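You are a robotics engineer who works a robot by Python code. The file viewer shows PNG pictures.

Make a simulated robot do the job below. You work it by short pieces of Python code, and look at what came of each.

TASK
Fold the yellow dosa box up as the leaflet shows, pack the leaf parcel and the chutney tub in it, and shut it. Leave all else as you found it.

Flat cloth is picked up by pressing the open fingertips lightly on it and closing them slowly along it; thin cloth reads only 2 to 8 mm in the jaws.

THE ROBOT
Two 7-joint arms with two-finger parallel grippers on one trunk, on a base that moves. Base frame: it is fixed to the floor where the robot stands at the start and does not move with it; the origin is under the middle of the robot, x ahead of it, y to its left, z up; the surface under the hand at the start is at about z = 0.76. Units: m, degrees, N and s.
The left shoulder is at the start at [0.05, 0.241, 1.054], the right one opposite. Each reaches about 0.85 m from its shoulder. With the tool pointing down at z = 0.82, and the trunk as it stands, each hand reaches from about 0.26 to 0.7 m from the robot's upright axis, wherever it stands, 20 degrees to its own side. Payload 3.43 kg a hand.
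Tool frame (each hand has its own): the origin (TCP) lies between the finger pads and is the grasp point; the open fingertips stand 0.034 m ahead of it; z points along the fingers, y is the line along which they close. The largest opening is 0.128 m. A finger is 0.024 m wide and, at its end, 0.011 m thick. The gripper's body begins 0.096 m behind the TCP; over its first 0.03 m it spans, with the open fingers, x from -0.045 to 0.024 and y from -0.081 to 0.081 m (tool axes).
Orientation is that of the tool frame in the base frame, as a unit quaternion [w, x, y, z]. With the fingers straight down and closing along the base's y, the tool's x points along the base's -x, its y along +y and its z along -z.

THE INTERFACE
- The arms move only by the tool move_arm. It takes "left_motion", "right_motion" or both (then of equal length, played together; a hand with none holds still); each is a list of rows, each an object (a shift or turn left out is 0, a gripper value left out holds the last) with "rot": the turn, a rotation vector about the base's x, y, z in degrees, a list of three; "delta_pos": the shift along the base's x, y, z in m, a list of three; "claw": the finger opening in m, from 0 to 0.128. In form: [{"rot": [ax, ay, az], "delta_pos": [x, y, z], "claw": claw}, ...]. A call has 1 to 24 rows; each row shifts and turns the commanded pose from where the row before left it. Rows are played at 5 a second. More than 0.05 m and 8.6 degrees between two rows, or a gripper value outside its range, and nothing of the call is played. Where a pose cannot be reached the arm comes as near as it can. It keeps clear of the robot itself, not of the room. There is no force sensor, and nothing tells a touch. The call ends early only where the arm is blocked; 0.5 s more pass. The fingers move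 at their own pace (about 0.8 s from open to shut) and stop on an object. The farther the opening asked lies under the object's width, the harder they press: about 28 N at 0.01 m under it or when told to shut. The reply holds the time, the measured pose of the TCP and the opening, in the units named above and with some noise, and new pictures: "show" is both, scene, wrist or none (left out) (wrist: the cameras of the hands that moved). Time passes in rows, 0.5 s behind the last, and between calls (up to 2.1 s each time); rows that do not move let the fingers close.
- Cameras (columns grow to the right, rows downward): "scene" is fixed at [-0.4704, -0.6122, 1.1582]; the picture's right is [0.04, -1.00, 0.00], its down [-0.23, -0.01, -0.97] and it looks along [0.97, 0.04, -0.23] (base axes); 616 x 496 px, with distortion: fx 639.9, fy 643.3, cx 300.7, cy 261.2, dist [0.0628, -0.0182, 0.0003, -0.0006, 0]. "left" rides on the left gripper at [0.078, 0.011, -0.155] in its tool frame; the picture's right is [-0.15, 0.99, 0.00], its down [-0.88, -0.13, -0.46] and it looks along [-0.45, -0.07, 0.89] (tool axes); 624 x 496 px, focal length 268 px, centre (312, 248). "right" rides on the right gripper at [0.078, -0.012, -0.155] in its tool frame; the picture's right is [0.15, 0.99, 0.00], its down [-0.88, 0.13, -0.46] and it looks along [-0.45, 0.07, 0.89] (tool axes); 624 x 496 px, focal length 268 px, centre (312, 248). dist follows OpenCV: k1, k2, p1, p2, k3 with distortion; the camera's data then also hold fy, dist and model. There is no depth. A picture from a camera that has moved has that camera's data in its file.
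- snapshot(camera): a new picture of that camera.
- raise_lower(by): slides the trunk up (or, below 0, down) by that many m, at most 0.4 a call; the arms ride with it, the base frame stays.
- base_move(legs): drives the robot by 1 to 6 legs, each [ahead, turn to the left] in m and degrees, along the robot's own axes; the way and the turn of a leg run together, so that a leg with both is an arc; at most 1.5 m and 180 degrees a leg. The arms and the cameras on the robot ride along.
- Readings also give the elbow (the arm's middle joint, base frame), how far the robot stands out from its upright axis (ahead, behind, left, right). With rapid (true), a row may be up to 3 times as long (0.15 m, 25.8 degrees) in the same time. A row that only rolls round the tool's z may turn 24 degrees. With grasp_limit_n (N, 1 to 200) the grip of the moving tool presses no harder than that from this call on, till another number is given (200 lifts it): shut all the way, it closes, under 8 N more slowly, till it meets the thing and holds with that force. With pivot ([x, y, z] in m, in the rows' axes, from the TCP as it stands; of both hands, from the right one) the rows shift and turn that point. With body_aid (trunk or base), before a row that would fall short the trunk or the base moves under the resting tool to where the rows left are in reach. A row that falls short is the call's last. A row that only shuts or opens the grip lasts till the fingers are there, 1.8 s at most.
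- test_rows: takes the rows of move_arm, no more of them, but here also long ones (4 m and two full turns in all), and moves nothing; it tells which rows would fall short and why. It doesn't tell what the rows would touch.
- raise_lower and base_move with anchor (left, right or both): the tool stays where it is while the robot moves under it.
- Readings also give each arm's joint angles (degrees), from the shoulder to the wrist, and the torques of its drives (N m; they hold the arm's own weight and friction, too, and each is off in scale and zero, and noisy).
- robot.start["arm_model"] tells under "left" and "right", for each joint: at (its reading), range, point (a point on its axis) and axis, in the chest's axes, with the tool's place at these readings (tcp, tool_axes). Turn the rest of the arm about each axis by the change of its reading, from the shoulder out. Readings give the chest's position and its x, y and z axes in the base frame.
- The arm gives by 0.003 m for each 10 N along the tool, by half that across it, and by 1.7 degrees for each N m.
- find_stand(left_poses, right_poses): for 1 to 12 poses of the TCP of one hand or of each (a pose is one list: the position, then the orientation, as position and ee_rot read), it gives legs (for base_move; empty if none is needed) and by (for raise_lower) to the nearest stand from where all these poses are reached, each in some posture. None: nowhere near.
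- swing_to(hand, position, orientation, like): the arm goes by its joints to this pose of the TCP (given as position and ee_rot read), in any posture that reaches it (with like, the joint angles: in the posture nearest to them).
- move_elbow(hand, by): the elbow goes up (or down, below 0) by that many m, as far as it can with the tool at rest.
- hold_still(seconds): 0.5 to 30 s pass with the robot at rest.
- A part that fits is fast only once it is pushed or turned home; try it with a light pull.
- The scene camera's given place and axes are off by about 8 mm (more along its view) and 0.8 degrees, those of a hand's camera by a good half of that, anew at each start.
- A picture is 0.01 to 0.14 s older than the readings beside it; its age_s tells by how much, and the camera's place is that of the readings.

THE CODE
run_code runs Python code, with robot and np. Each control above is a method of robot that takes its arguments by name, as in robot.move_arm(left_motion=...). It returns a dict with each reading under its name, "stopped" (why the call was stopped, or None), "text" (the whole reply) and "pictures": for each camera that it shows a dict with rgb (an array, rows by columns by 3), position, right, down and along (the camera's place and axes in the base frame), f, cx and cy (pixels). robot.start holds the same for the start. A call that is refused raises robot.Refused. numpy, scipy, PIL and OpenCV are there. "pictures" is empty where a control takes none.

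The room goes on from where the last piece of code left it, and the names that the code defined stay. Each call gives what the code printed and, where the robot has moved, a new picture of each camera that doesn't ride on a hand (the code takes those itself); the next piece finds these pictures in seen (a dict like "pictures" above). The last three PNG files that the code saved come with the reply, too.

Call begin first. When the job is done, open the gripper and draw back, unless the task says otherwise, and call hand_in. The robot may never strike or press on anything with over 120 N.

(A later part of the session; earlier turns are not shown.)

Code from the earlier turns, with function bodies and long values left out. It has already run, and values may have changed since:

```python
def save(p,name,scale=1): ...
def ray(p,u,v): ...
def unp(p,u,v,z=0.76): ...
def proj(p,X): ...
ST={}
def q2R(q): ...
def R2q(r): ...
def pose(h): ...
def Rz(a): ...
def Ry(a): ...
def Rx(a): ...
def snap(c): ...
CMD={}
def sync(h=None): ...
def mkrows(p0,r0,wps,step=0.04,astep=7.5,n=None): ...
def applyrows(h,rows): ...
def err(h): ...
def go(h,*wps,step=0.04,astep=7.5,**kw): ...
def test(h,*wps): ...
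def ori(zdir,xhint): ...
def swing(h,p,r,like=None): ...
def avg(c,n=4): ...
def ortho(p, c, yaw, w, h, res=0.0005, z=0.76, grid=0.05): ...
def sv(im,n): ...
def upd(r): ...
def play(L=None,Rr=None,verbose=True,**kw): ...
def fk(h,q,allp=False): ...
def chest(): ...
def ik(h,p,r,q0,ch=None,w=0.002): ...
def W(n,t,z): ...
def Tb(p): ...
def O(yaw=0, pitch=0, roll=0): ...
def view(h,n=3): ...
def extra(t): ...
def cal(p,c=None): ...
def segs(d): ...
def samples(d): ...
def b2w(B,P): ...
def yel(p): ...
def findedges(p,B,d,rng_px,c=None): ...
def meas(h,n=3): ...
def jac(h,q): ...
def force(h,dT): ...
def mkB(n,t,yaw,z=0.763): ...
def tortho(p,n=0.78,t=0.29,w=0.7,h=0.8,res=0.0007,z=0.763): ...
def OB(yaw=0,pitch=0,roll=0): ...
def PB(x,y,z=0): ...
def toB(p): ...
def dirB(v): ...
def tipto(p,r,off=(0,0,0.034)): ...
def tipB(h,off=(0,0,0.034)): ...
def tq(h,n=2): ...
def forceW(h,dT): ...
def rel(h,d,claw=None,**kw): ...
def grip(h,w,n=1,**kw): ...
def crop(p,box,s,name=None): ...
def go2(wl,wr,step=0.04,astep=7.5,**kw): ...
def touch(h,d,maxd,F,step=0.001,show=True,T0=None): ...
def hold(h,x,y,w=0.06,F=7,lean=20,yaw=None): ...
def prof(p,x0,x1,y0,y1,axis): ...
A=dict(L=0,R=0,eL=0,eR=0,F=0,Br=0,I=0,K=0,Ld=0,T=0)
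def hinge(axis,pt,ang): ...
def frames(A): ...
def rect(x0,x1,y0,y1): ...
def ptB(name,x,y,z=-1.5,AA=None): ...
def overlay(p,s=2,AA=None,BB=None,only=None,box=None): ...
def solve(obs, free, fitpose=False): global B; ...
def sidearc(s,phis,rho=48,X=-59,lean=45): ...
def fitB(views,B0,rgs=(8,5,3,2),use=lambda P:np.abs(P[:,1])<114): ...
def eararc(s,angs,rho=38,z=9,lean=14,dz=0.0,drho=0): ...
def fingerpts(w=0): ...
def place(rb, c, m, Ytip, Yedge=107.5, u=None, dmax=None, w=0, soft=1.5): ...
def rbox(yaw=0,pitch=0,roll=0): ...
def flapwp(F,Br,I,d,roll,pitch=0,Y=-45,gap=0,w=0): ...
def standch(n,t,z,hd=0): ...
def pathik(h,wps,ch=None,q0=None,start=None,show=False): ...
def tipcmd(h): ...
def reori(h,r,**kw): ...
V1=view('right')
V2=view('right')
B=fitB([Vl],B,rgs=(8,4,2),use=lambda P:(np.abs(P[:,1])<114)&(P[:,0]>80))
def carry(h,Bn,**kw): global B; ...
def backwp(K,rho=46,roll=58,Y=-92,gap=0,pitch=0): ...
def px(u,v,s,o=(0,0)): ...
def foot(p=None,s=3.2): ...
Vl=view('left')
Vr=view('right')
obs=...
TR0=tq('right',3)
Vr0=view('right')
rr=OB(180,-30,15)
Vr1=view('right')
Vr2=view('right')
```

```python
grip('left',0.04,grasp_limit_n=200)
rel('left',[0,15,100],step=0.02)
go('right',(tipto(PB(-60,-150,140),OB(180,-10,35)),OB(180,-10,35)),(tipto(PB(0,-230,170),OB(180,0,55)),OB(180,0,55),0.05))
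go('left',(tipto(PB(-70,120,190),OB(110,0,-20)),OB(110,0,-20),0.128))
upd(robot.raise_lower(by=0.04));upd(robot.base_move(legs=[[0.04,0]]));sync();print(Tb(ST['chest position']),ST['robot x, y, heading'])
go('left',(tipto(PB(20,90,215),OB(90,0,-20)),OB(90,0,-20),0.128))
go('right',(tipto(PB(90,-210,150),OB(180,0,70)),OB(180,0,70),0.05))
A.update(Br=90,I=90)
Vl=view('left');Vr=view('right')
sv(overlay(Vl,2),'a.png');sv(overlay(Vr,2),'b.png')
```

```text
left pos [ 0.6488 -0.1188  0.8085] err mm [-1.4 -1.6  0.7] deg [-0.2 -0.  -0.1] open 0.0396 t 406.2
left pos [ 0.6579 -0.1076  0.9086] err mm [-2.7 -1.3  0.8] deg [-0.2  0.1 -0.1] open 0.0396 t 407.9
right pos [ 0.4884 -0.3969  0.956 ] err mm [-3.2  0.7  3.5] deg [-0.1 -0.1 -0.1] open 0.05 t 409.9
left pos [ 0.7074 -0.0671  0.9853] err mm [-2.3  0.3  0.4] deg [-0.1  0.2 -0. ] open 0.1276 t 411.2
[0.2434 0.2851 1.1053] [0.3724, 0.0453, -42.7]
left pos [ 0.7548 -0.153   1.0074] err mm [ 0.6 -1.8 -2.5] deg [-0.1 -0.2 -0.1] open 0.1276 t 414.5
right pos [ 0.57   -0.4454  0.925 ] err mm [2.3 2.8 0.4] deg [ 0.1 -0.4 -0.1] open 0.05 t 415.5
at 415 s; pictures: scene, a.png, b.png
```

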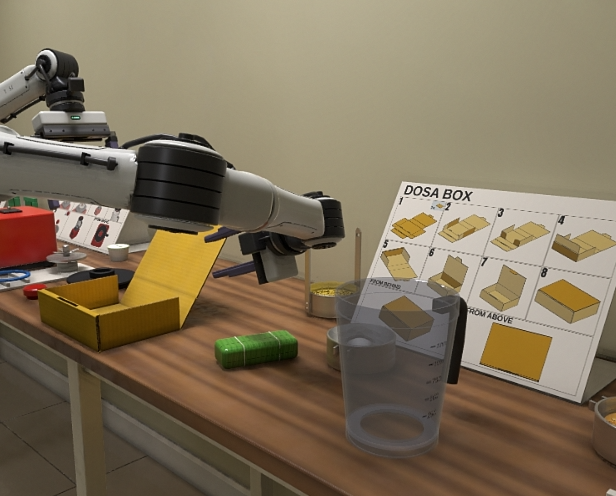

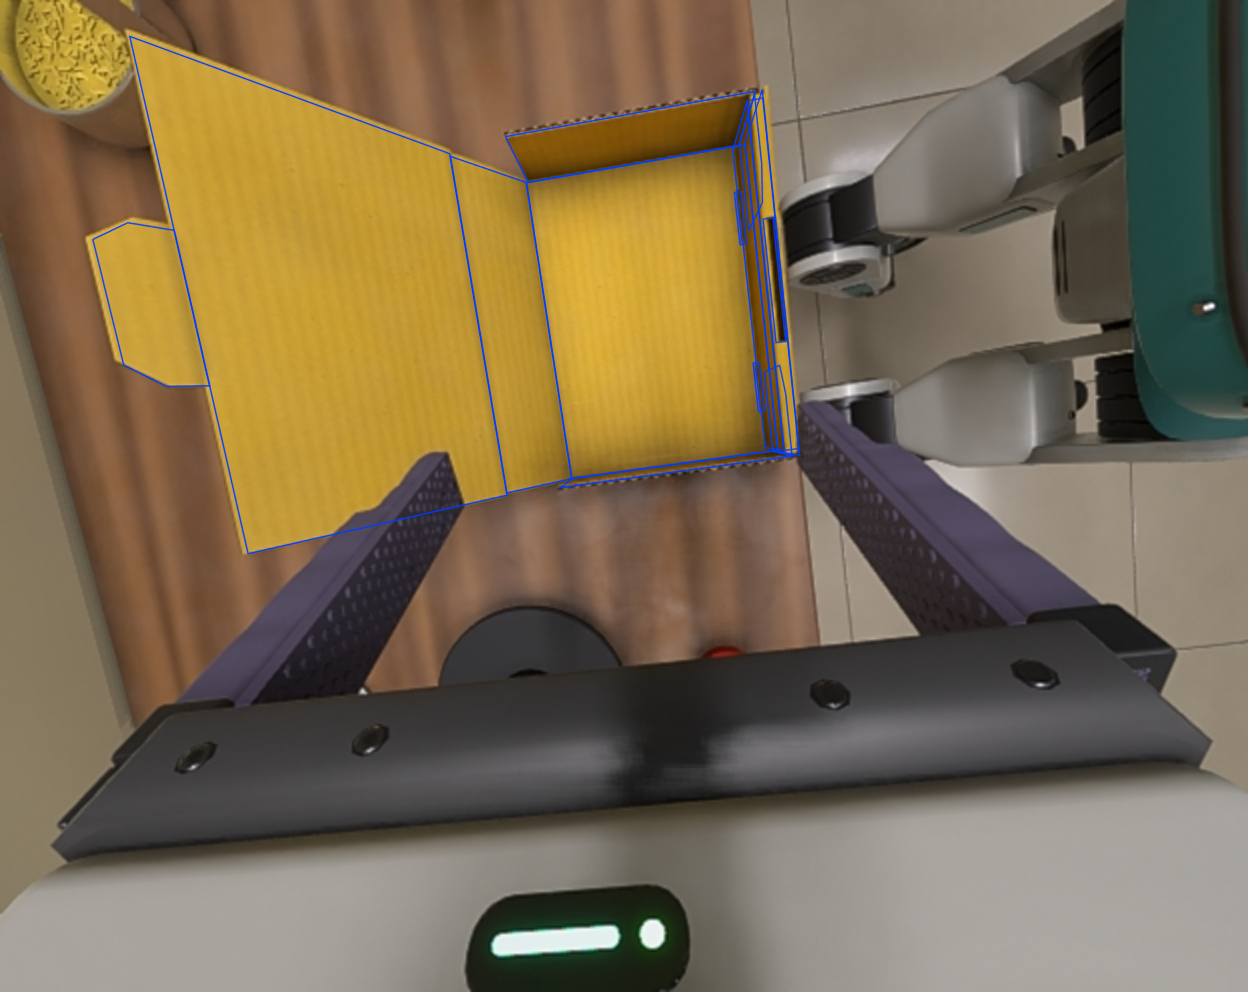

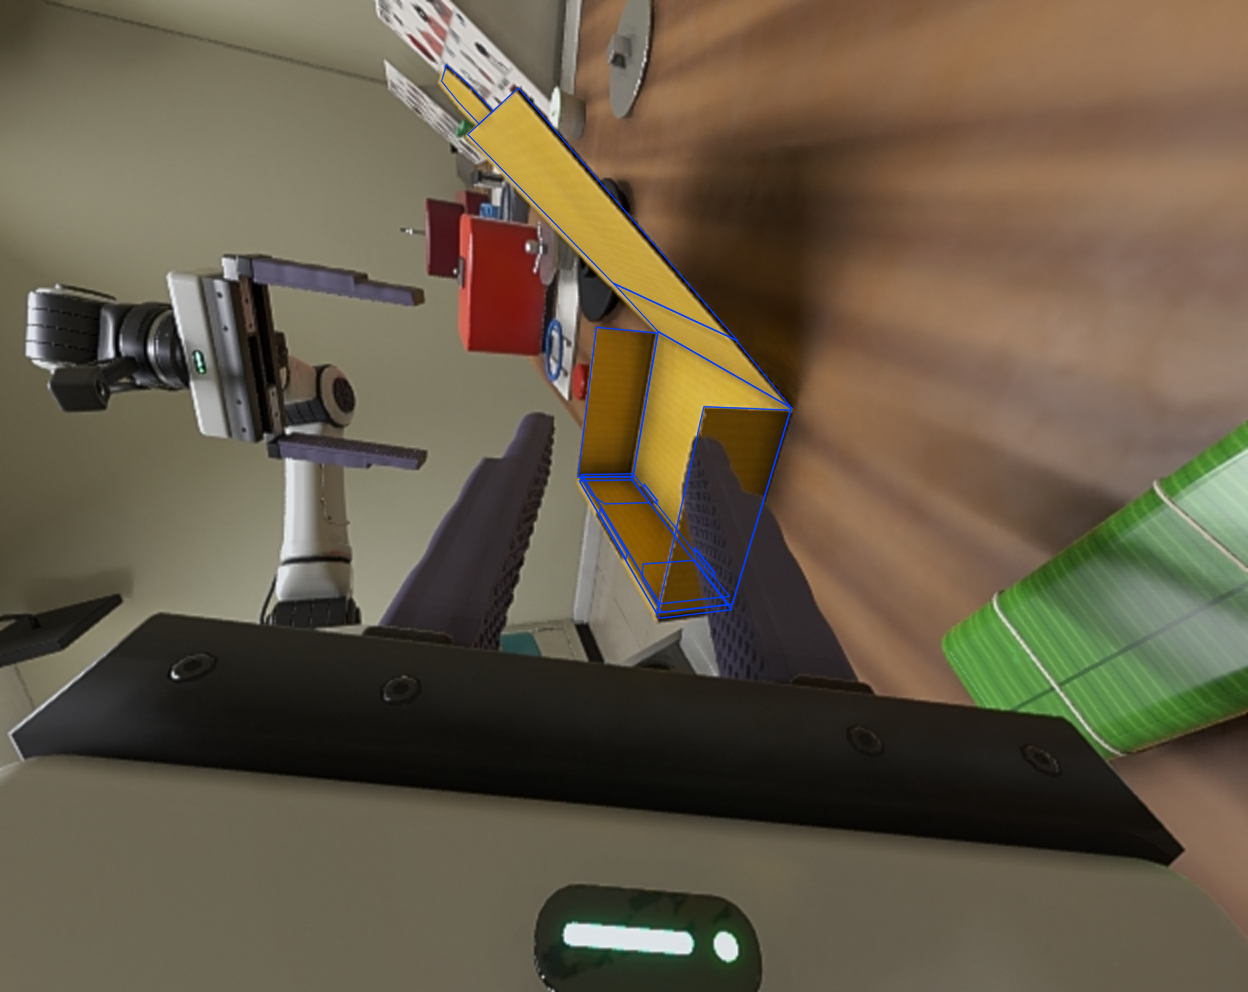

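```python
def lidpinch(K,Ld,x=280,ytip=-70,cam=1,slant=0,dn=0):
    T=frames(dict(A,K=K,Ld=Ld))['Ld'];e=T[:3,0]
    zt=np.cos(np.radians(slant))*np.array([0,1.,0])+np.sin(np.radians(slant))*e
    rb=ori(zt,cam*e);t=(T@[x,ytip,-1.5+dn,1])[:3];r=Rz(B[2])*rb
    return (tipto(PB(*t),r),r)
def tonguewp(Tn,K,Ld,rho=19,roll=-50,Y=8,gap=0):
    T=frames(dict(A,K=K,Ld=Ld,T=Tn))['T'];c=(T@[300.6+rho,0,-3-gap,1])[:3];m=-T[:3,2]
    rb=rbox(180,0,roll);t=place(rb,c,m,Y,Yedge=32);r=Rz(B[2])*rb
    return (tipto(PB(*t),r),r)
Kt,Lt=64,11
p_pre=lidpinch(A['K'],A['Ld'],ytip=-135);p_in=lidpinch(A['K'],A['Ld'])
print(test('right',p_pre,p_in,lidpinch(Kt,Lt)),pathik('right',[CMD['right'],p_pre,p_in,lidpinch(Kt,Lt)],show=True))
TW=[tonguewp(t,Kt,Lt) for t in(22,35,50,65,80,95,105,115,125)]
t0=(TW[0][0]+dirB([0.024,0,0]),TW[0][1]);tup=(t0[0]+dirB([0,0.02,0.035]),t0[1],0)
for w in [tup,t0]+TW: print((toB(w[0]+w[1].apply([0,0,.034]))-ptB('Ld',300.6,0,AA=dict(A,K=Kt,Ld=Lt))).round(0),end=' ')
print(test('left',tup,t0,*TW),pathik('left',[CMD['left'],tup,t0]+TW[::4],show=True))
```

```text
[ 82.  66. -97.  83. -17.  68.  -9.] 0.0 [ 0.19 -0.52 -0.02]
[ 67.  36. -80.  43.  -8.  83. -70.] 0.0 [ 0.29 -0.41 -0.1 ]
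[ 67.  33. -80.  50.  -9.  73. -70.] 0.0 [ 0.3 -0.4 -0.1]
[ 63.  45. -75.  74. -12.  62. -85.] 0.0 [ 0.26 -0.45 -0.1 ]
every row is in reach (np.float64(0.0), array([ 88.,  56.,  50.,  41., 147.,  32.,  87.]), np.float64(43.0))
[36. 28. 52.] [36.  8. 17.] [12.  8. 17.] [ 8.  8. 24.] [ 3.  8. 24.] [-1.  8. 21.] [-4.  8. 18.] [-8.  8. 13.] [-19.   8.  10.] [-30.   8.   7.] [-31.   8.   3.] [ 89.  43. -65. 109. -74.  95. -22.] 0.0 [0.29 0.44 0.  ]
[ 88.  30. -66.  64. -61.  81.  35.] 0.0 [ 0.33  0.38 -0.  ]
[ 84.  29. -67.  66. -62.  77.  35.] 0.0 [ 0.33  0.37 -0.02]
[ 83.  33. -67.  75. -62.  74.  39.] 0.0 [ 0.32  0.39 -0.03]
[ 82.  35. -67.  80. -63.  73.  41.] 0.0 [ 0.31  0.4  -0.03]
[ 80.  39. -68.  88. -63.  69.  44.] 0.0 [ 0.3   0.42 -0.04]
every row is in reach (np.float64(0.0), array([ 81.,  52.,  79.,  35.,  90.,  20., 128.]), np.float64(64.0))
at 415 s; pictures: scene
```

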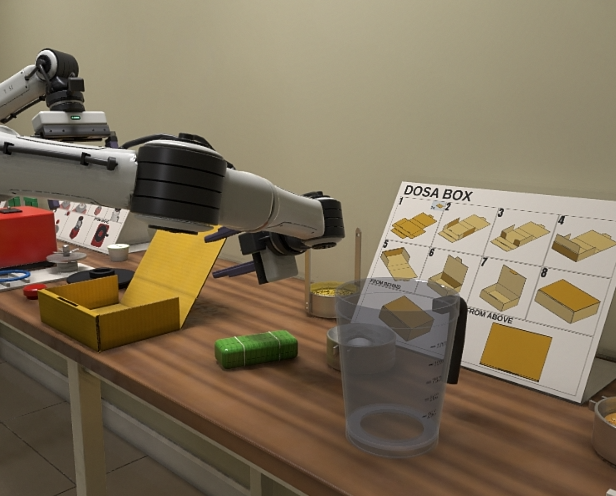

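```python
go('right',(p_pre[0]+dirB([0,-0.02,0]),p_pre[1],0.04),p_pre,step=0.025)
go('right',p_in,step=0.012)
Vr=view('right');print(tipB('right'),ptB('Ld',280,-70))
sv(np.hstack([overlay(view('left'),1.5,only=['Ld','T']),overlay(Vr,1.5,only=['Ld','T'])]),'a.png')
```

```text
right pos [ 0.6956 -0.4667  0.9237] err mm [ 0.9  1.8 -1.3] deg [ 0.3 -0.1 -0.1] open 0.04 t 417.7
right pos [ 0.7408 -0.4198  0.9258] err mm [1.2 1.7 0.8] deg [-0.2  0.1 -0.1] open 0.04 t 419.4
[195.739  -67.9565 162.7018] [195.9426 -70.     161.9607]
at 419 s; pictures: scene, a.png
```

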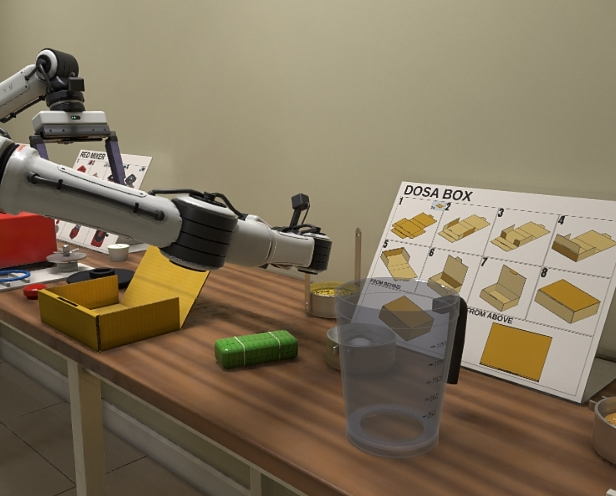

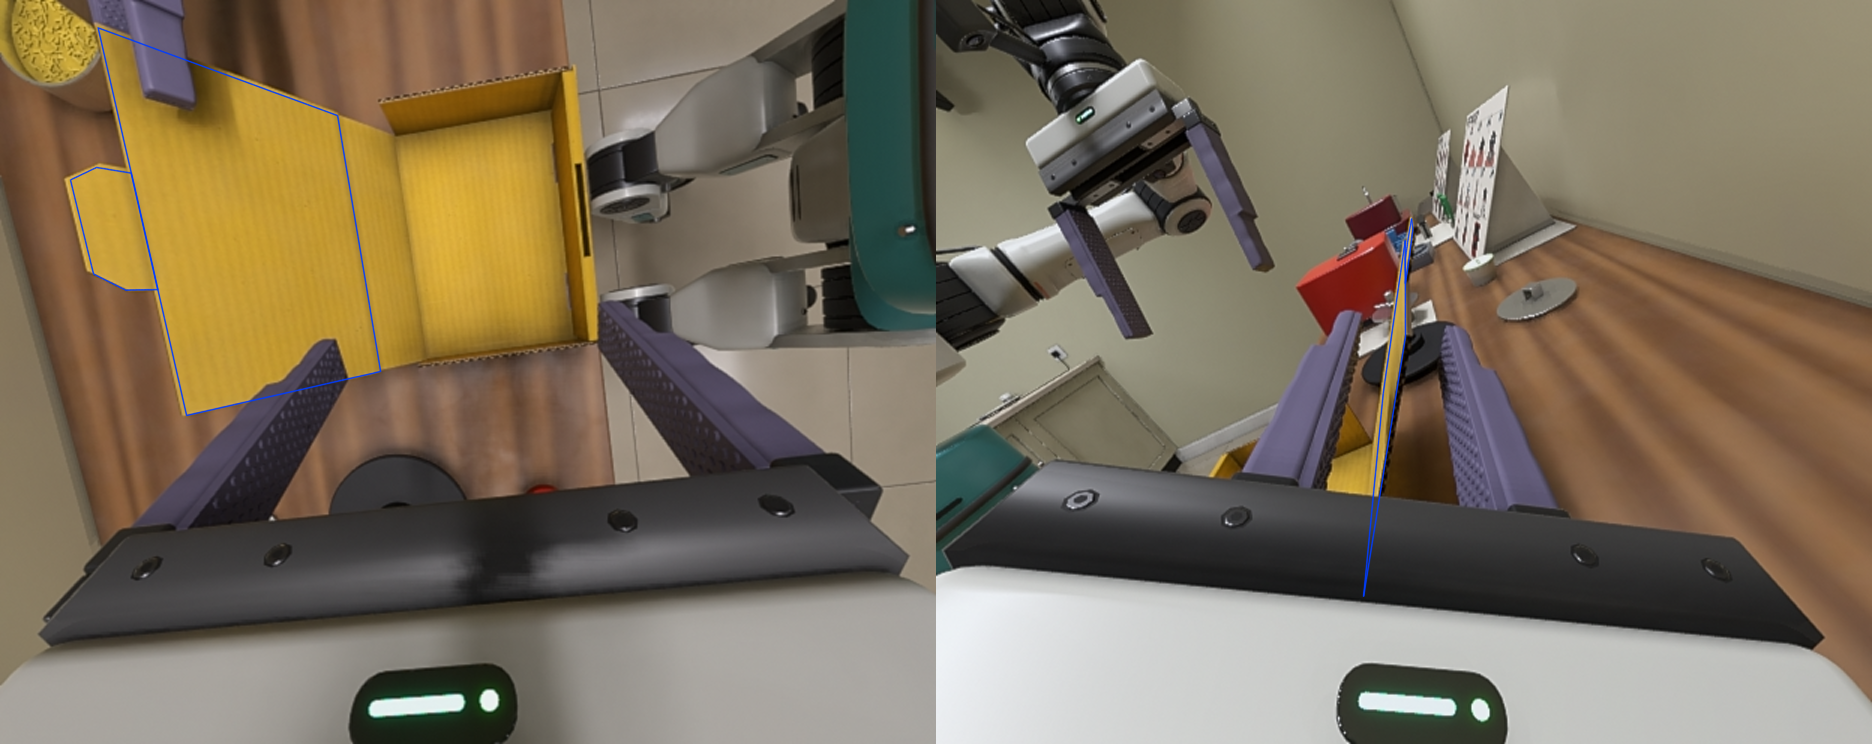

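```python
grip('right',0.008);grip('right',0.0,grasp_limit_n=200)
go('left',(tipto(PB(60,110,285),OB(140,0,-40)),OB(140,0,-40),0))
K0,L0=A['K'],A['Ld']
go('right',*[lidpinch(K0+(Kt-K0)*s,L0+(Lt-L0)*s) for s in(.25,.5,.75,1)],step=0.01)
A.update(K=Kt,Ld=Lt)
t0=(TW[0][0]+dirB([0.024,0,0.005]),TW[0][1]);tup=(t0[0]+dirB([0,0.02,0.045]),t0[1],0)
go('left',tup);go('left',t0,step=0.012)
Vr=view('right');Vl=view('left');print(tipB('right'),ptB('Ld',280,-70),tipB('left')-ptB('Ld',300.6,0))
sv(np.hstack([overlay(Vl,1.5),overlay(Vr,1.5,only=['Ld','T'])]),'a.png')
```

```text
right pos [ 0.74   -0.4195  0.9236] err mm [ 0.4  2.  -1.4] deg [-0.2  0.1 -0.1] open 0.0078 t 420.1
right pos [ 0.7399 -0.4194  0.9237] err mm [ 0.3  2.1 -1.3] deg [-0.1 -0.   0. ] open 0.0021 t 420.7
left pos [ 0.8058 -0.1579  1.074 ] err mm [ 1.8 -0.9 -0. ] deg [ 0.1  0.2 -0.1] open 0.0 t 422.9
right pos [ 0.7038 -0.3841  0.9516] err mm [2.8 0.6 0.3] deg [0.2 0.2 0.1] open 0.0021 t 425.1
left pos [ 0.8415 -0.3012  1.0619] err mm [ 1.2 -2.1  1.6] deg [ 0.4 -0.2 -0. ] open 0.0 t 426.8
left pos [ 0.826  -0.3139  1.0148] err mm [-0.5 -0.3 -0.5] deg [ 0.1 -0.1 -0.1] open 0.0 t 428.2
[144.3637 -67.4397 188.8042] [142.5858 -70.     188.3278] [36.2745  7.506  21.6373]
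at 428 s; pictures: scene, a.png
```

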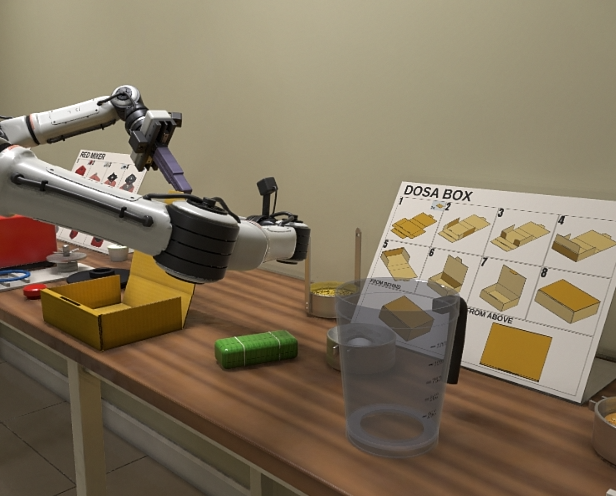

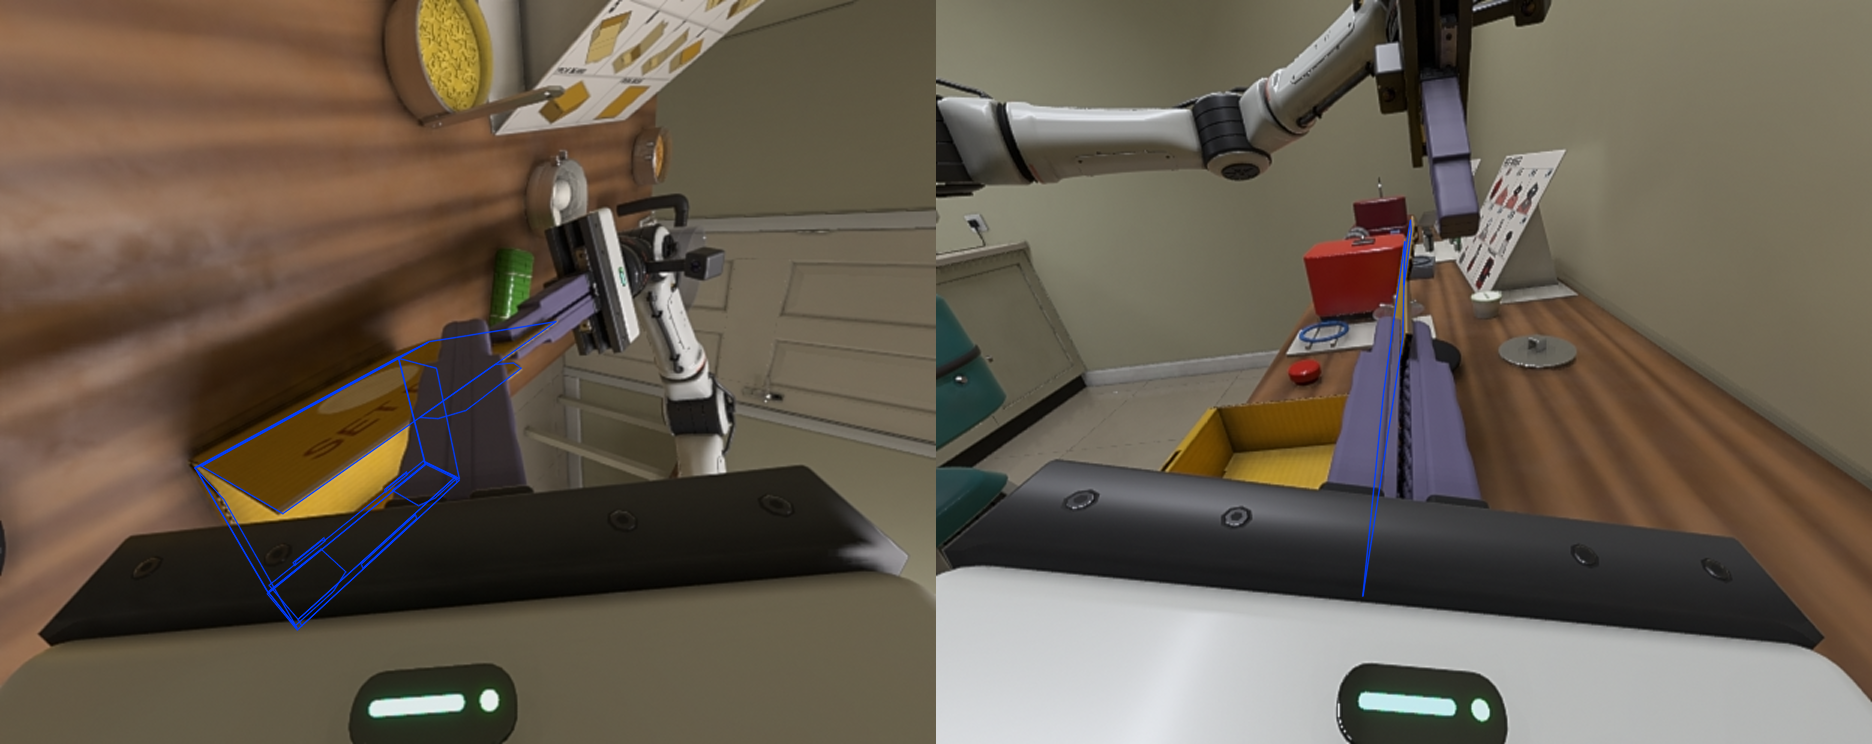

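```python
off=dirB([0.002,0,0])
def tw(t,**k): w=tonguewp(t,Kt,Lt,**k);return (w[0]+off,w[1])
def tview(p=None): return crop(p or view('right'),(230,100,380,250),4)
go('left',(TW[0][0]+off+[0,0,0.005],TW[0][1]),*[tw(t) for t in(35,50,65)],step=0.005);i1=tview()
go('left',*[tw(t) for t in(80,95,105,115,125)],step=0.005);upd(robot.hold_still(seconds=2));a=view('right');i2=tview(a)
rel('left',[-8,0,22],step=0.005);b=view('right');i3=tview(b)
sv(np.hstack([i1,i2,i3]),'a.png')
A['T']=125;ia=overlay(a,4,only=['Ld','T'],box=(230,100,380,250));A['T']=90
sv(np.hstack([ia,overlay(b,4,only=['Ld','T'],box=(230,100,380,250))]),'b.png')
```

```text
left pos [ 0.8042 -0.2908  1.0157] err mm [ 3.3 -1.6  1.4] deg [-0.2 -0.5  0.5] open 0.0 t 430.1
left pos [ 0.7784 -0.2693  0.9987] err mm [-1.  -0.6  2.4] deg [-0.2 -0.3  0.2] open 0.0 t 432.6
left pos [ 0.7728 -0.2639  1.0174] err mm [-0.8 -0.7 -0.9] deg [ 0.2 -0.2 -0.1] open 0.0 t 436.1
at 436 s; pictures: scene, a.png, b.png
```

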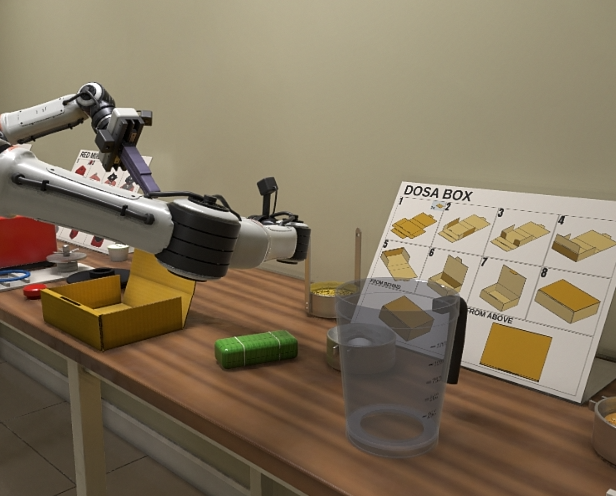

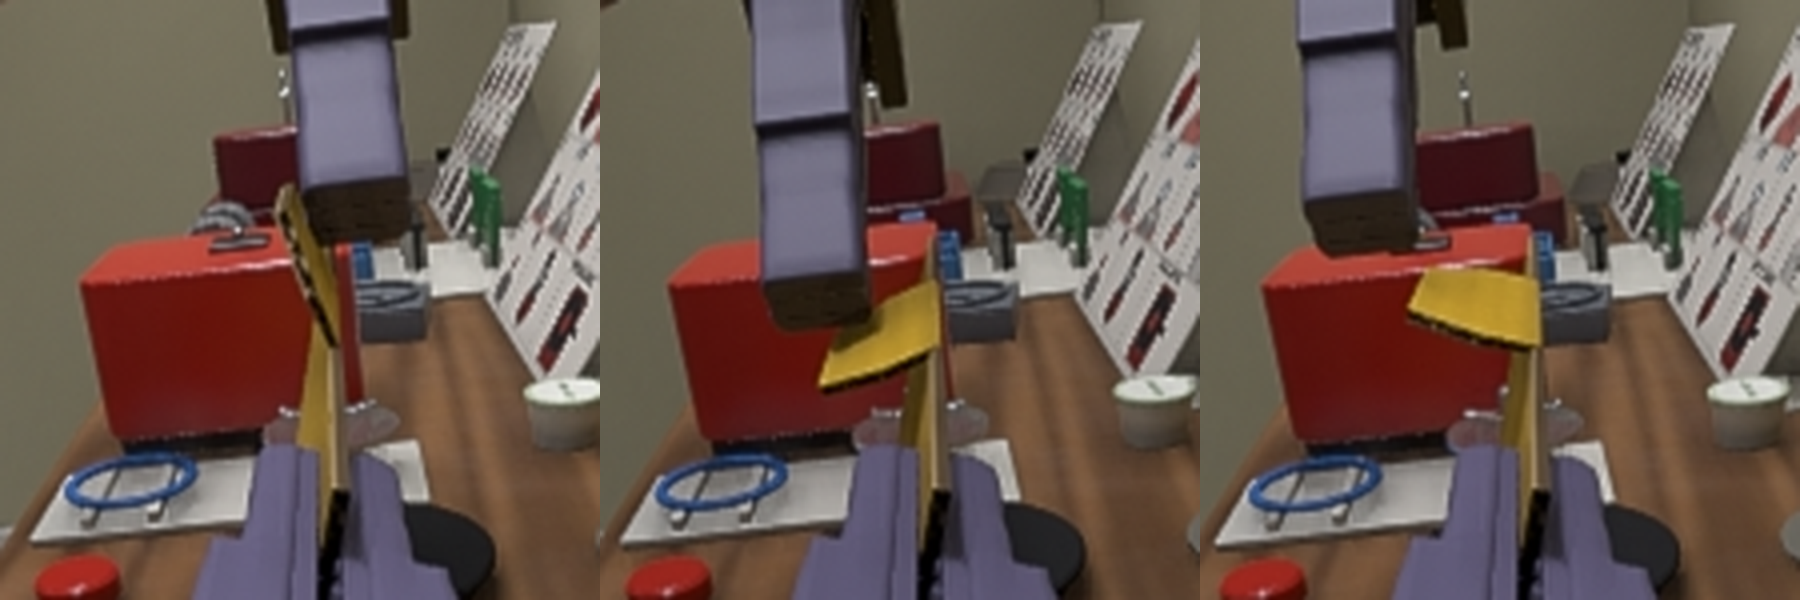

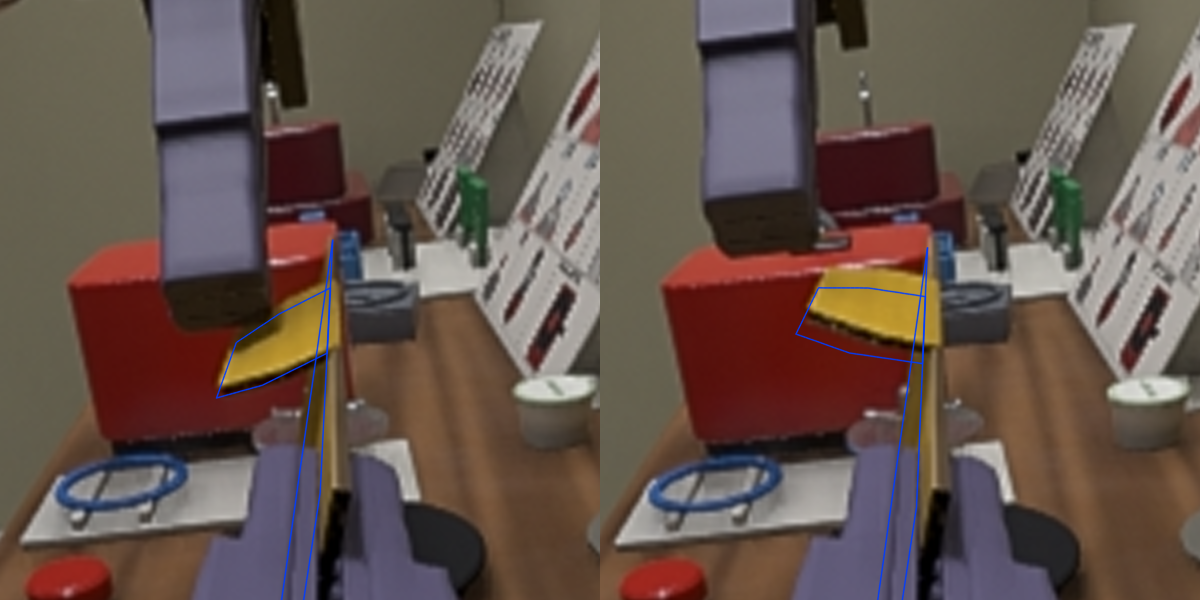

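```python
A['T']=88
rel('left',[-20,50,40])
go('left',(W(0.62,0.55,1.03),O(150,0,-10),0.128))
go('right',*[lidpinch(Kt+(55-Kt)*s,Lt+(2-Lt)*s) for s in(.33,.66,1)],step=0.01)
grip('right',0.03)
rel('right',[0,-70,0],step=0.015)
A.update(K=55,Ld=2)
go('right',(W(0.70,0.03,0.97),O(-190,0,35),0.1),(W(0.69,-0.02,0.95),O(-202,0,0)))
Vr=view('right')
go('left',(W(0.76,0.72,1.03),O(170,10,0)))
Vl=view('left')
save(Vl,'a.png',2);save(Vr,'b.png',2)
```

```text
left pos [ 0.792  -0.212   1.0577] err mm [-1.6  1.2 -0.6] deg [ 0.2 -0.2  0. ] open 0.0 t 437.0
left pos [ 0.8262 -0.0166  1.0308] err mm [-2.4 -0.3  0.8] deg [ 0.1 -0.4 -0. ] open 0.1282 t 438.9
right pos [ 0.7378 -0.418   0.9285] err mm [ 2.3 -0.4 -0.3] deg [-0.  -0.1 -0.3] open 0.0021 t 441.2
right pos [ 0.7383 -0.4164  0.9283] err mm [ 2.8  1.2 -0.5] deg [-0.  -0.1 -0.3] open 0.0301 t 442.0
right pos [ 0.6888 -0.4683  0.9288] err mm [ 1.6 -0.  -0. ] deg [-0.  -0.1 -0.3] open 0.0301 t 443.5
right pos [ 0.4938 -0.4823  0.9475] err mm [ 0.3  0.3 -2.5] deg [ 0.  -0.4  0. ] open 0.1003 t 447.4
left pos [1.0467 0.0127 1.0293] err mm [-0.1 -1.  -0.7] deg [ 0.4  0.1 -0.2] open 0.1282 t 449.1
at 449 s; pictures: scene, a.png, b.png
```

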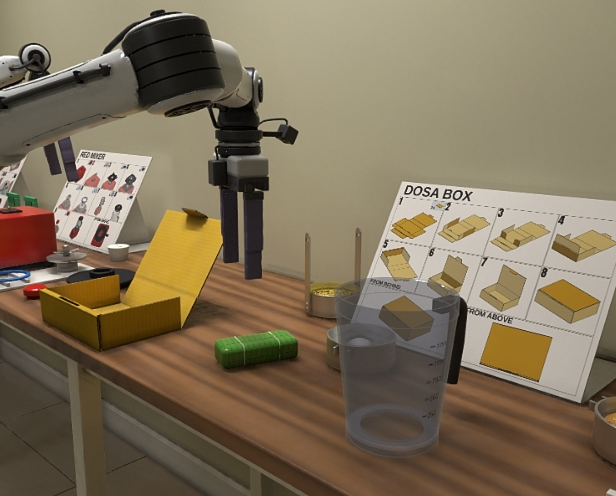

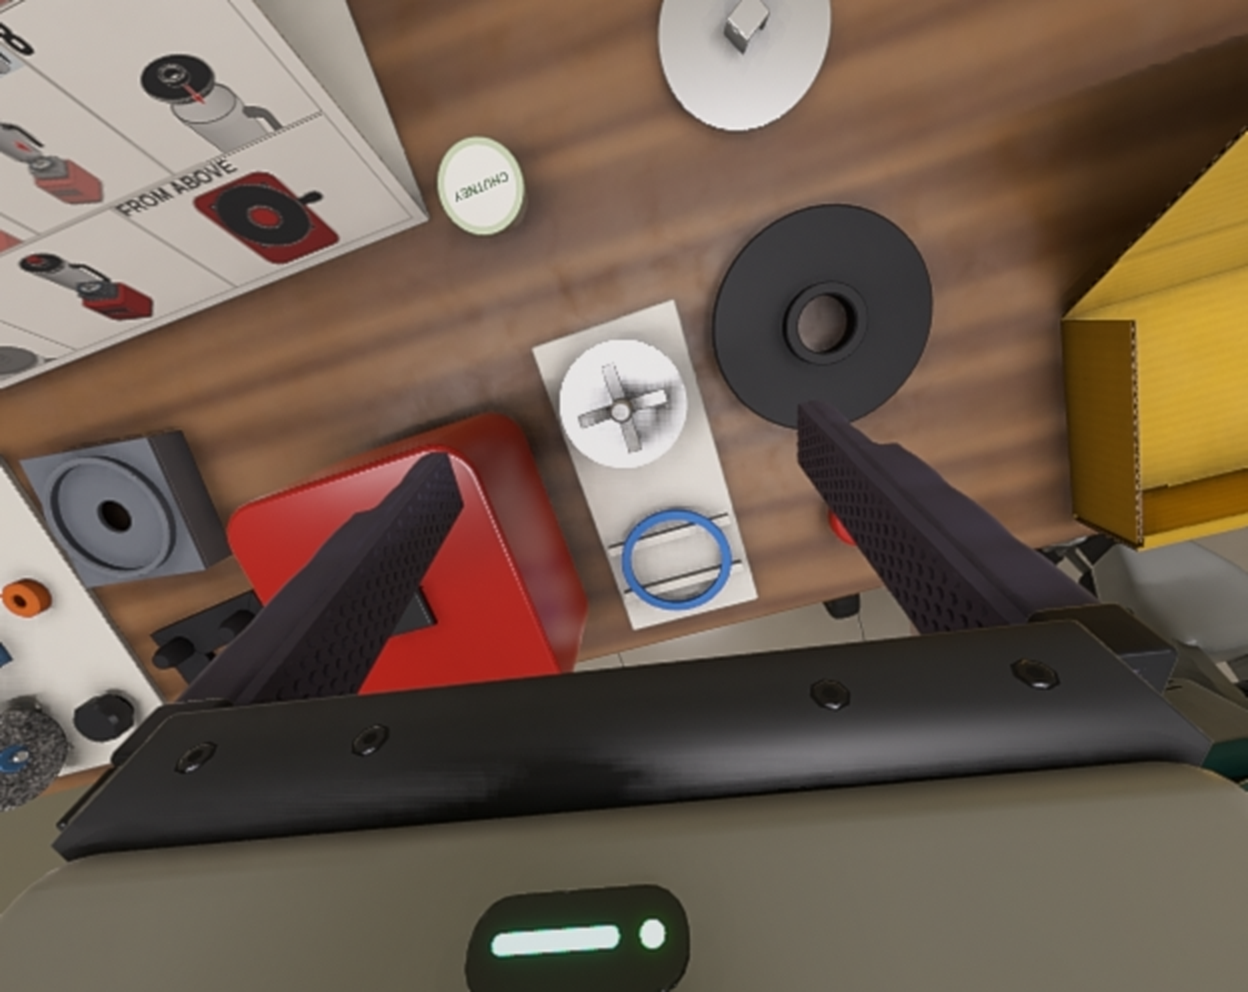

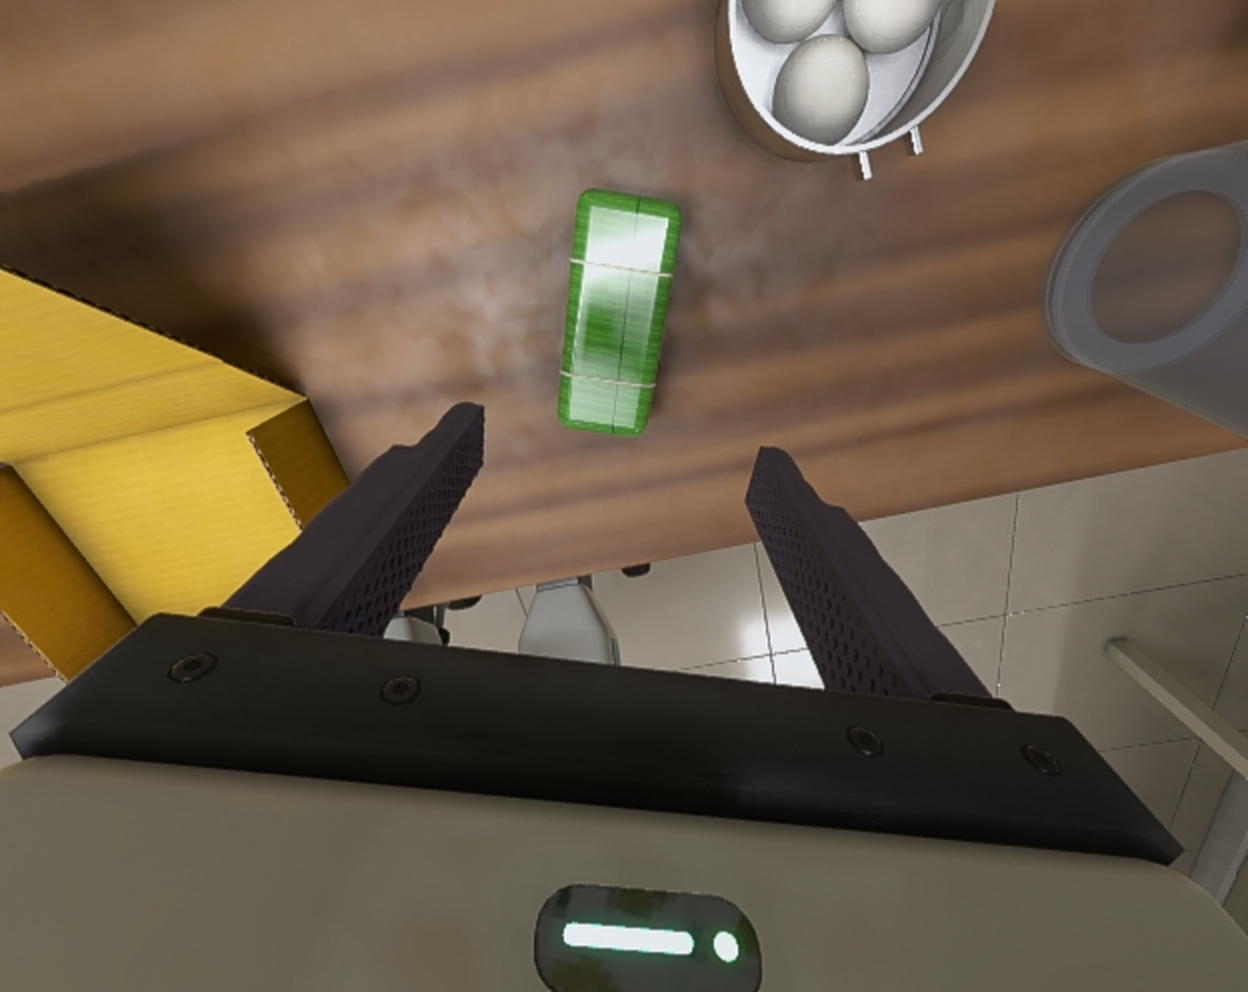

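```python
def tri(*obs):
    M=np.zeros((3,3));b=np.zeros(3)
    for p,u,v in obs:
        o,d=ray(cal(p),u,v);Pm=np.eye(3)-np.outer(d,d);M+=Pm;b+=Pm@o
    X=np.linalg.solve(M,b);print('tri',Tb(X),[ (proj(cal(p),X)[0]-[u,v]).round(1) for p,u,v in obs]);return X
tri((V1,*px(696,377,1.5)),(Vr,*px(632,269,2)))
for z in(0.79,):
    sv(np.hstack([tortho(v,0.716,-0.022,0.2,0.2,0.0003,z=z) for v in(Vr,V2)]),'a.png')
Vt1=Vl
go('left',(W(0.80,0.66,0.96),O(140,15,10)))
Vt2=view('left');save(Vt2,'b.png',2)
```

```text
tri [ 0.7452 -0.0386  0.7886] [array([-0.9,  1.1]), array([-1.1, -1.4])]
left pos [ 1.0357 -0.0605  0.9582] err mm [ 0.2 -3.  -1.8] deg [ 0.4 -0.   0.1] open 0.1282 t 450.6
at 451 s; pictures: scene, a.png, b.png
```

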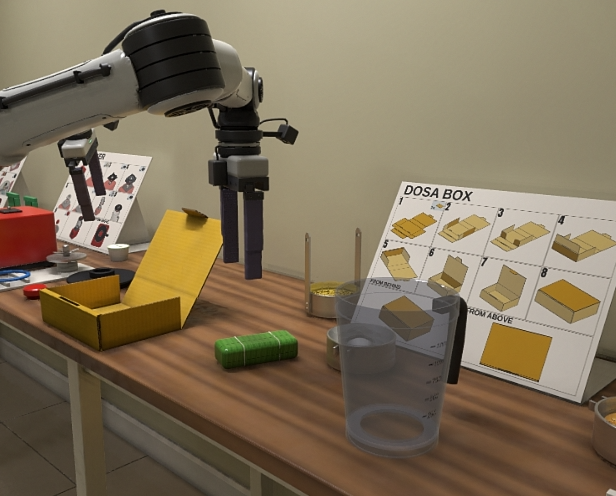

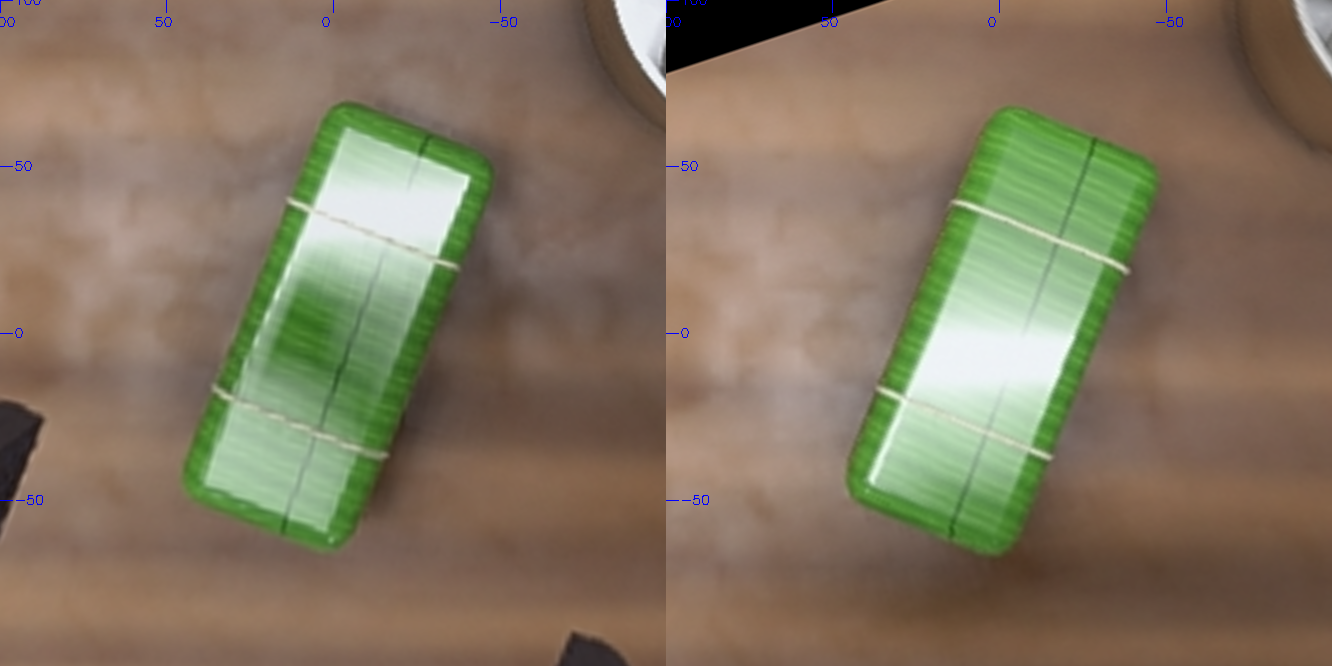

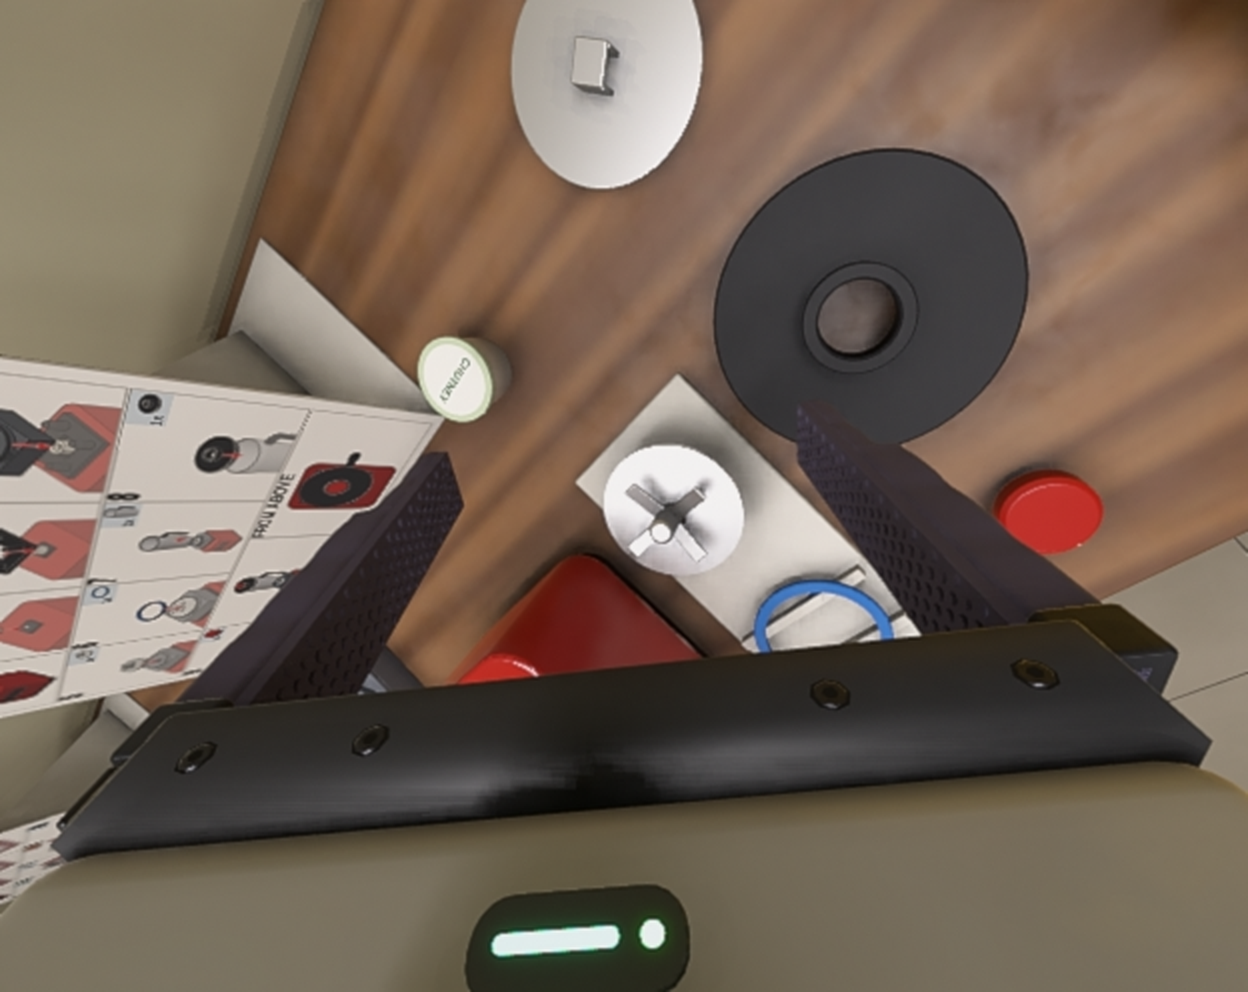

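```python
r=O(-201.7)
go('right',(tipto(W(0.718,-0.0235,0.83),r),r,0.09))
p,_,_=meas('right');e=Tb(p-CMD['right'][0]);print(e)
go('right',(tipto(W(0.718,-0.0235,0.766),r),r),step=0.015)
print(Tb(pose('right')[0]))
grip('right',0.04,grasp_limit_n=12)
a=snap('right')
go('right',(tipto(W(0.718,-0.0235,0.87),r),r),step=0.015)
Vr=view('right');sv(np.hstack([a['rgb'],Vr['rgb']]),'a.png')
```

```text
right pos [ 0.5107 -0.5017  0.8659] err mm [-1.   2.5  1.9] deg [ 0.2 -0.3  0.2] open 0.0902 t 452.2
[-0.0024  0.0011  0.002 ]
right pos [ 0.5143 -0.5032  0.8002] err mm [2.6 1.  0.2] deg [ 0.2 -0.1  0.2] open 0.0902 t 454.1
[ 0.7192 -0.021   0.8002]
right pos [ 0.5143 -0.5034  0.8006] err mm [2.6 0.8 0.6] deg [ 0.2 -0.1  0.2] open 0.0558 t 456.5
right pos [ 0.5129 -0.505   0.9034] err mm [ 1.2 -0.8 -0.6] deg [ 0.2 -0.1  0.2] open 0.0558 t 458.4
at 458 s; pictures: scene, a.png
```

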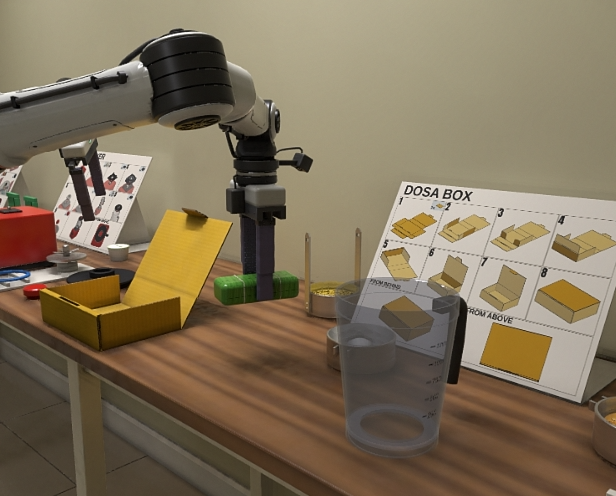

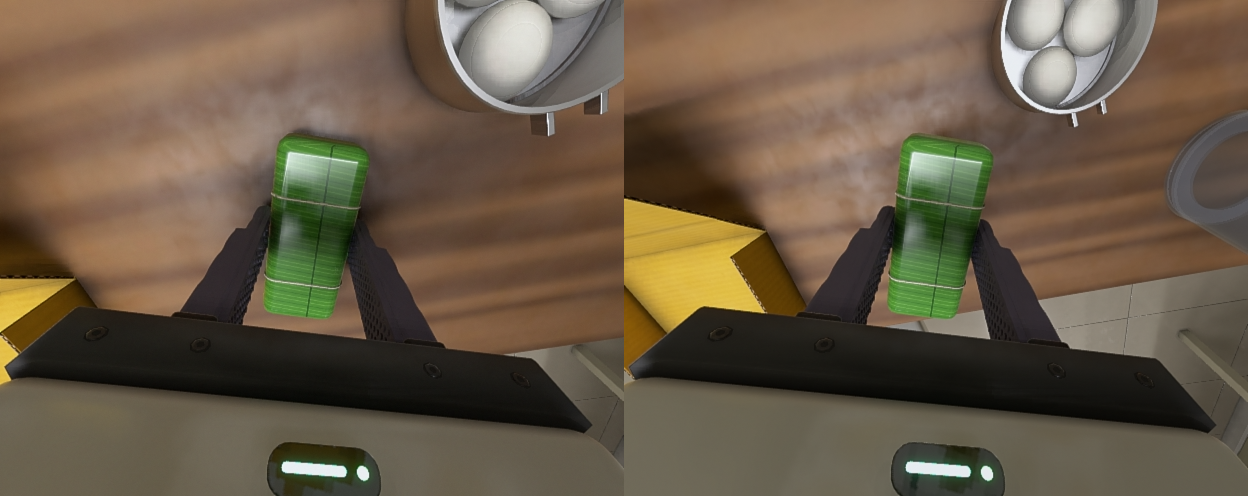

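```python
r=OB(-180)
go('right',(tipto(PB(2,-170,105),r),r),(tipto(PB(2,-42,100),r),r),step=0.025,astep=5)
Vr=view('right');sv(overlay(Vr,2),'a.png');print(tipB('right'))
```

```text
right pos [ 0.6439 -0.2417  0.8955] err mm [ 1.9  1.1 -1.5] deg [ 0.1 -0.1  0.3] open 0.0558 t 461.4
[  2.6633 -39.8326  98.5001]
at 461 s; pictures: scene, a.png
```

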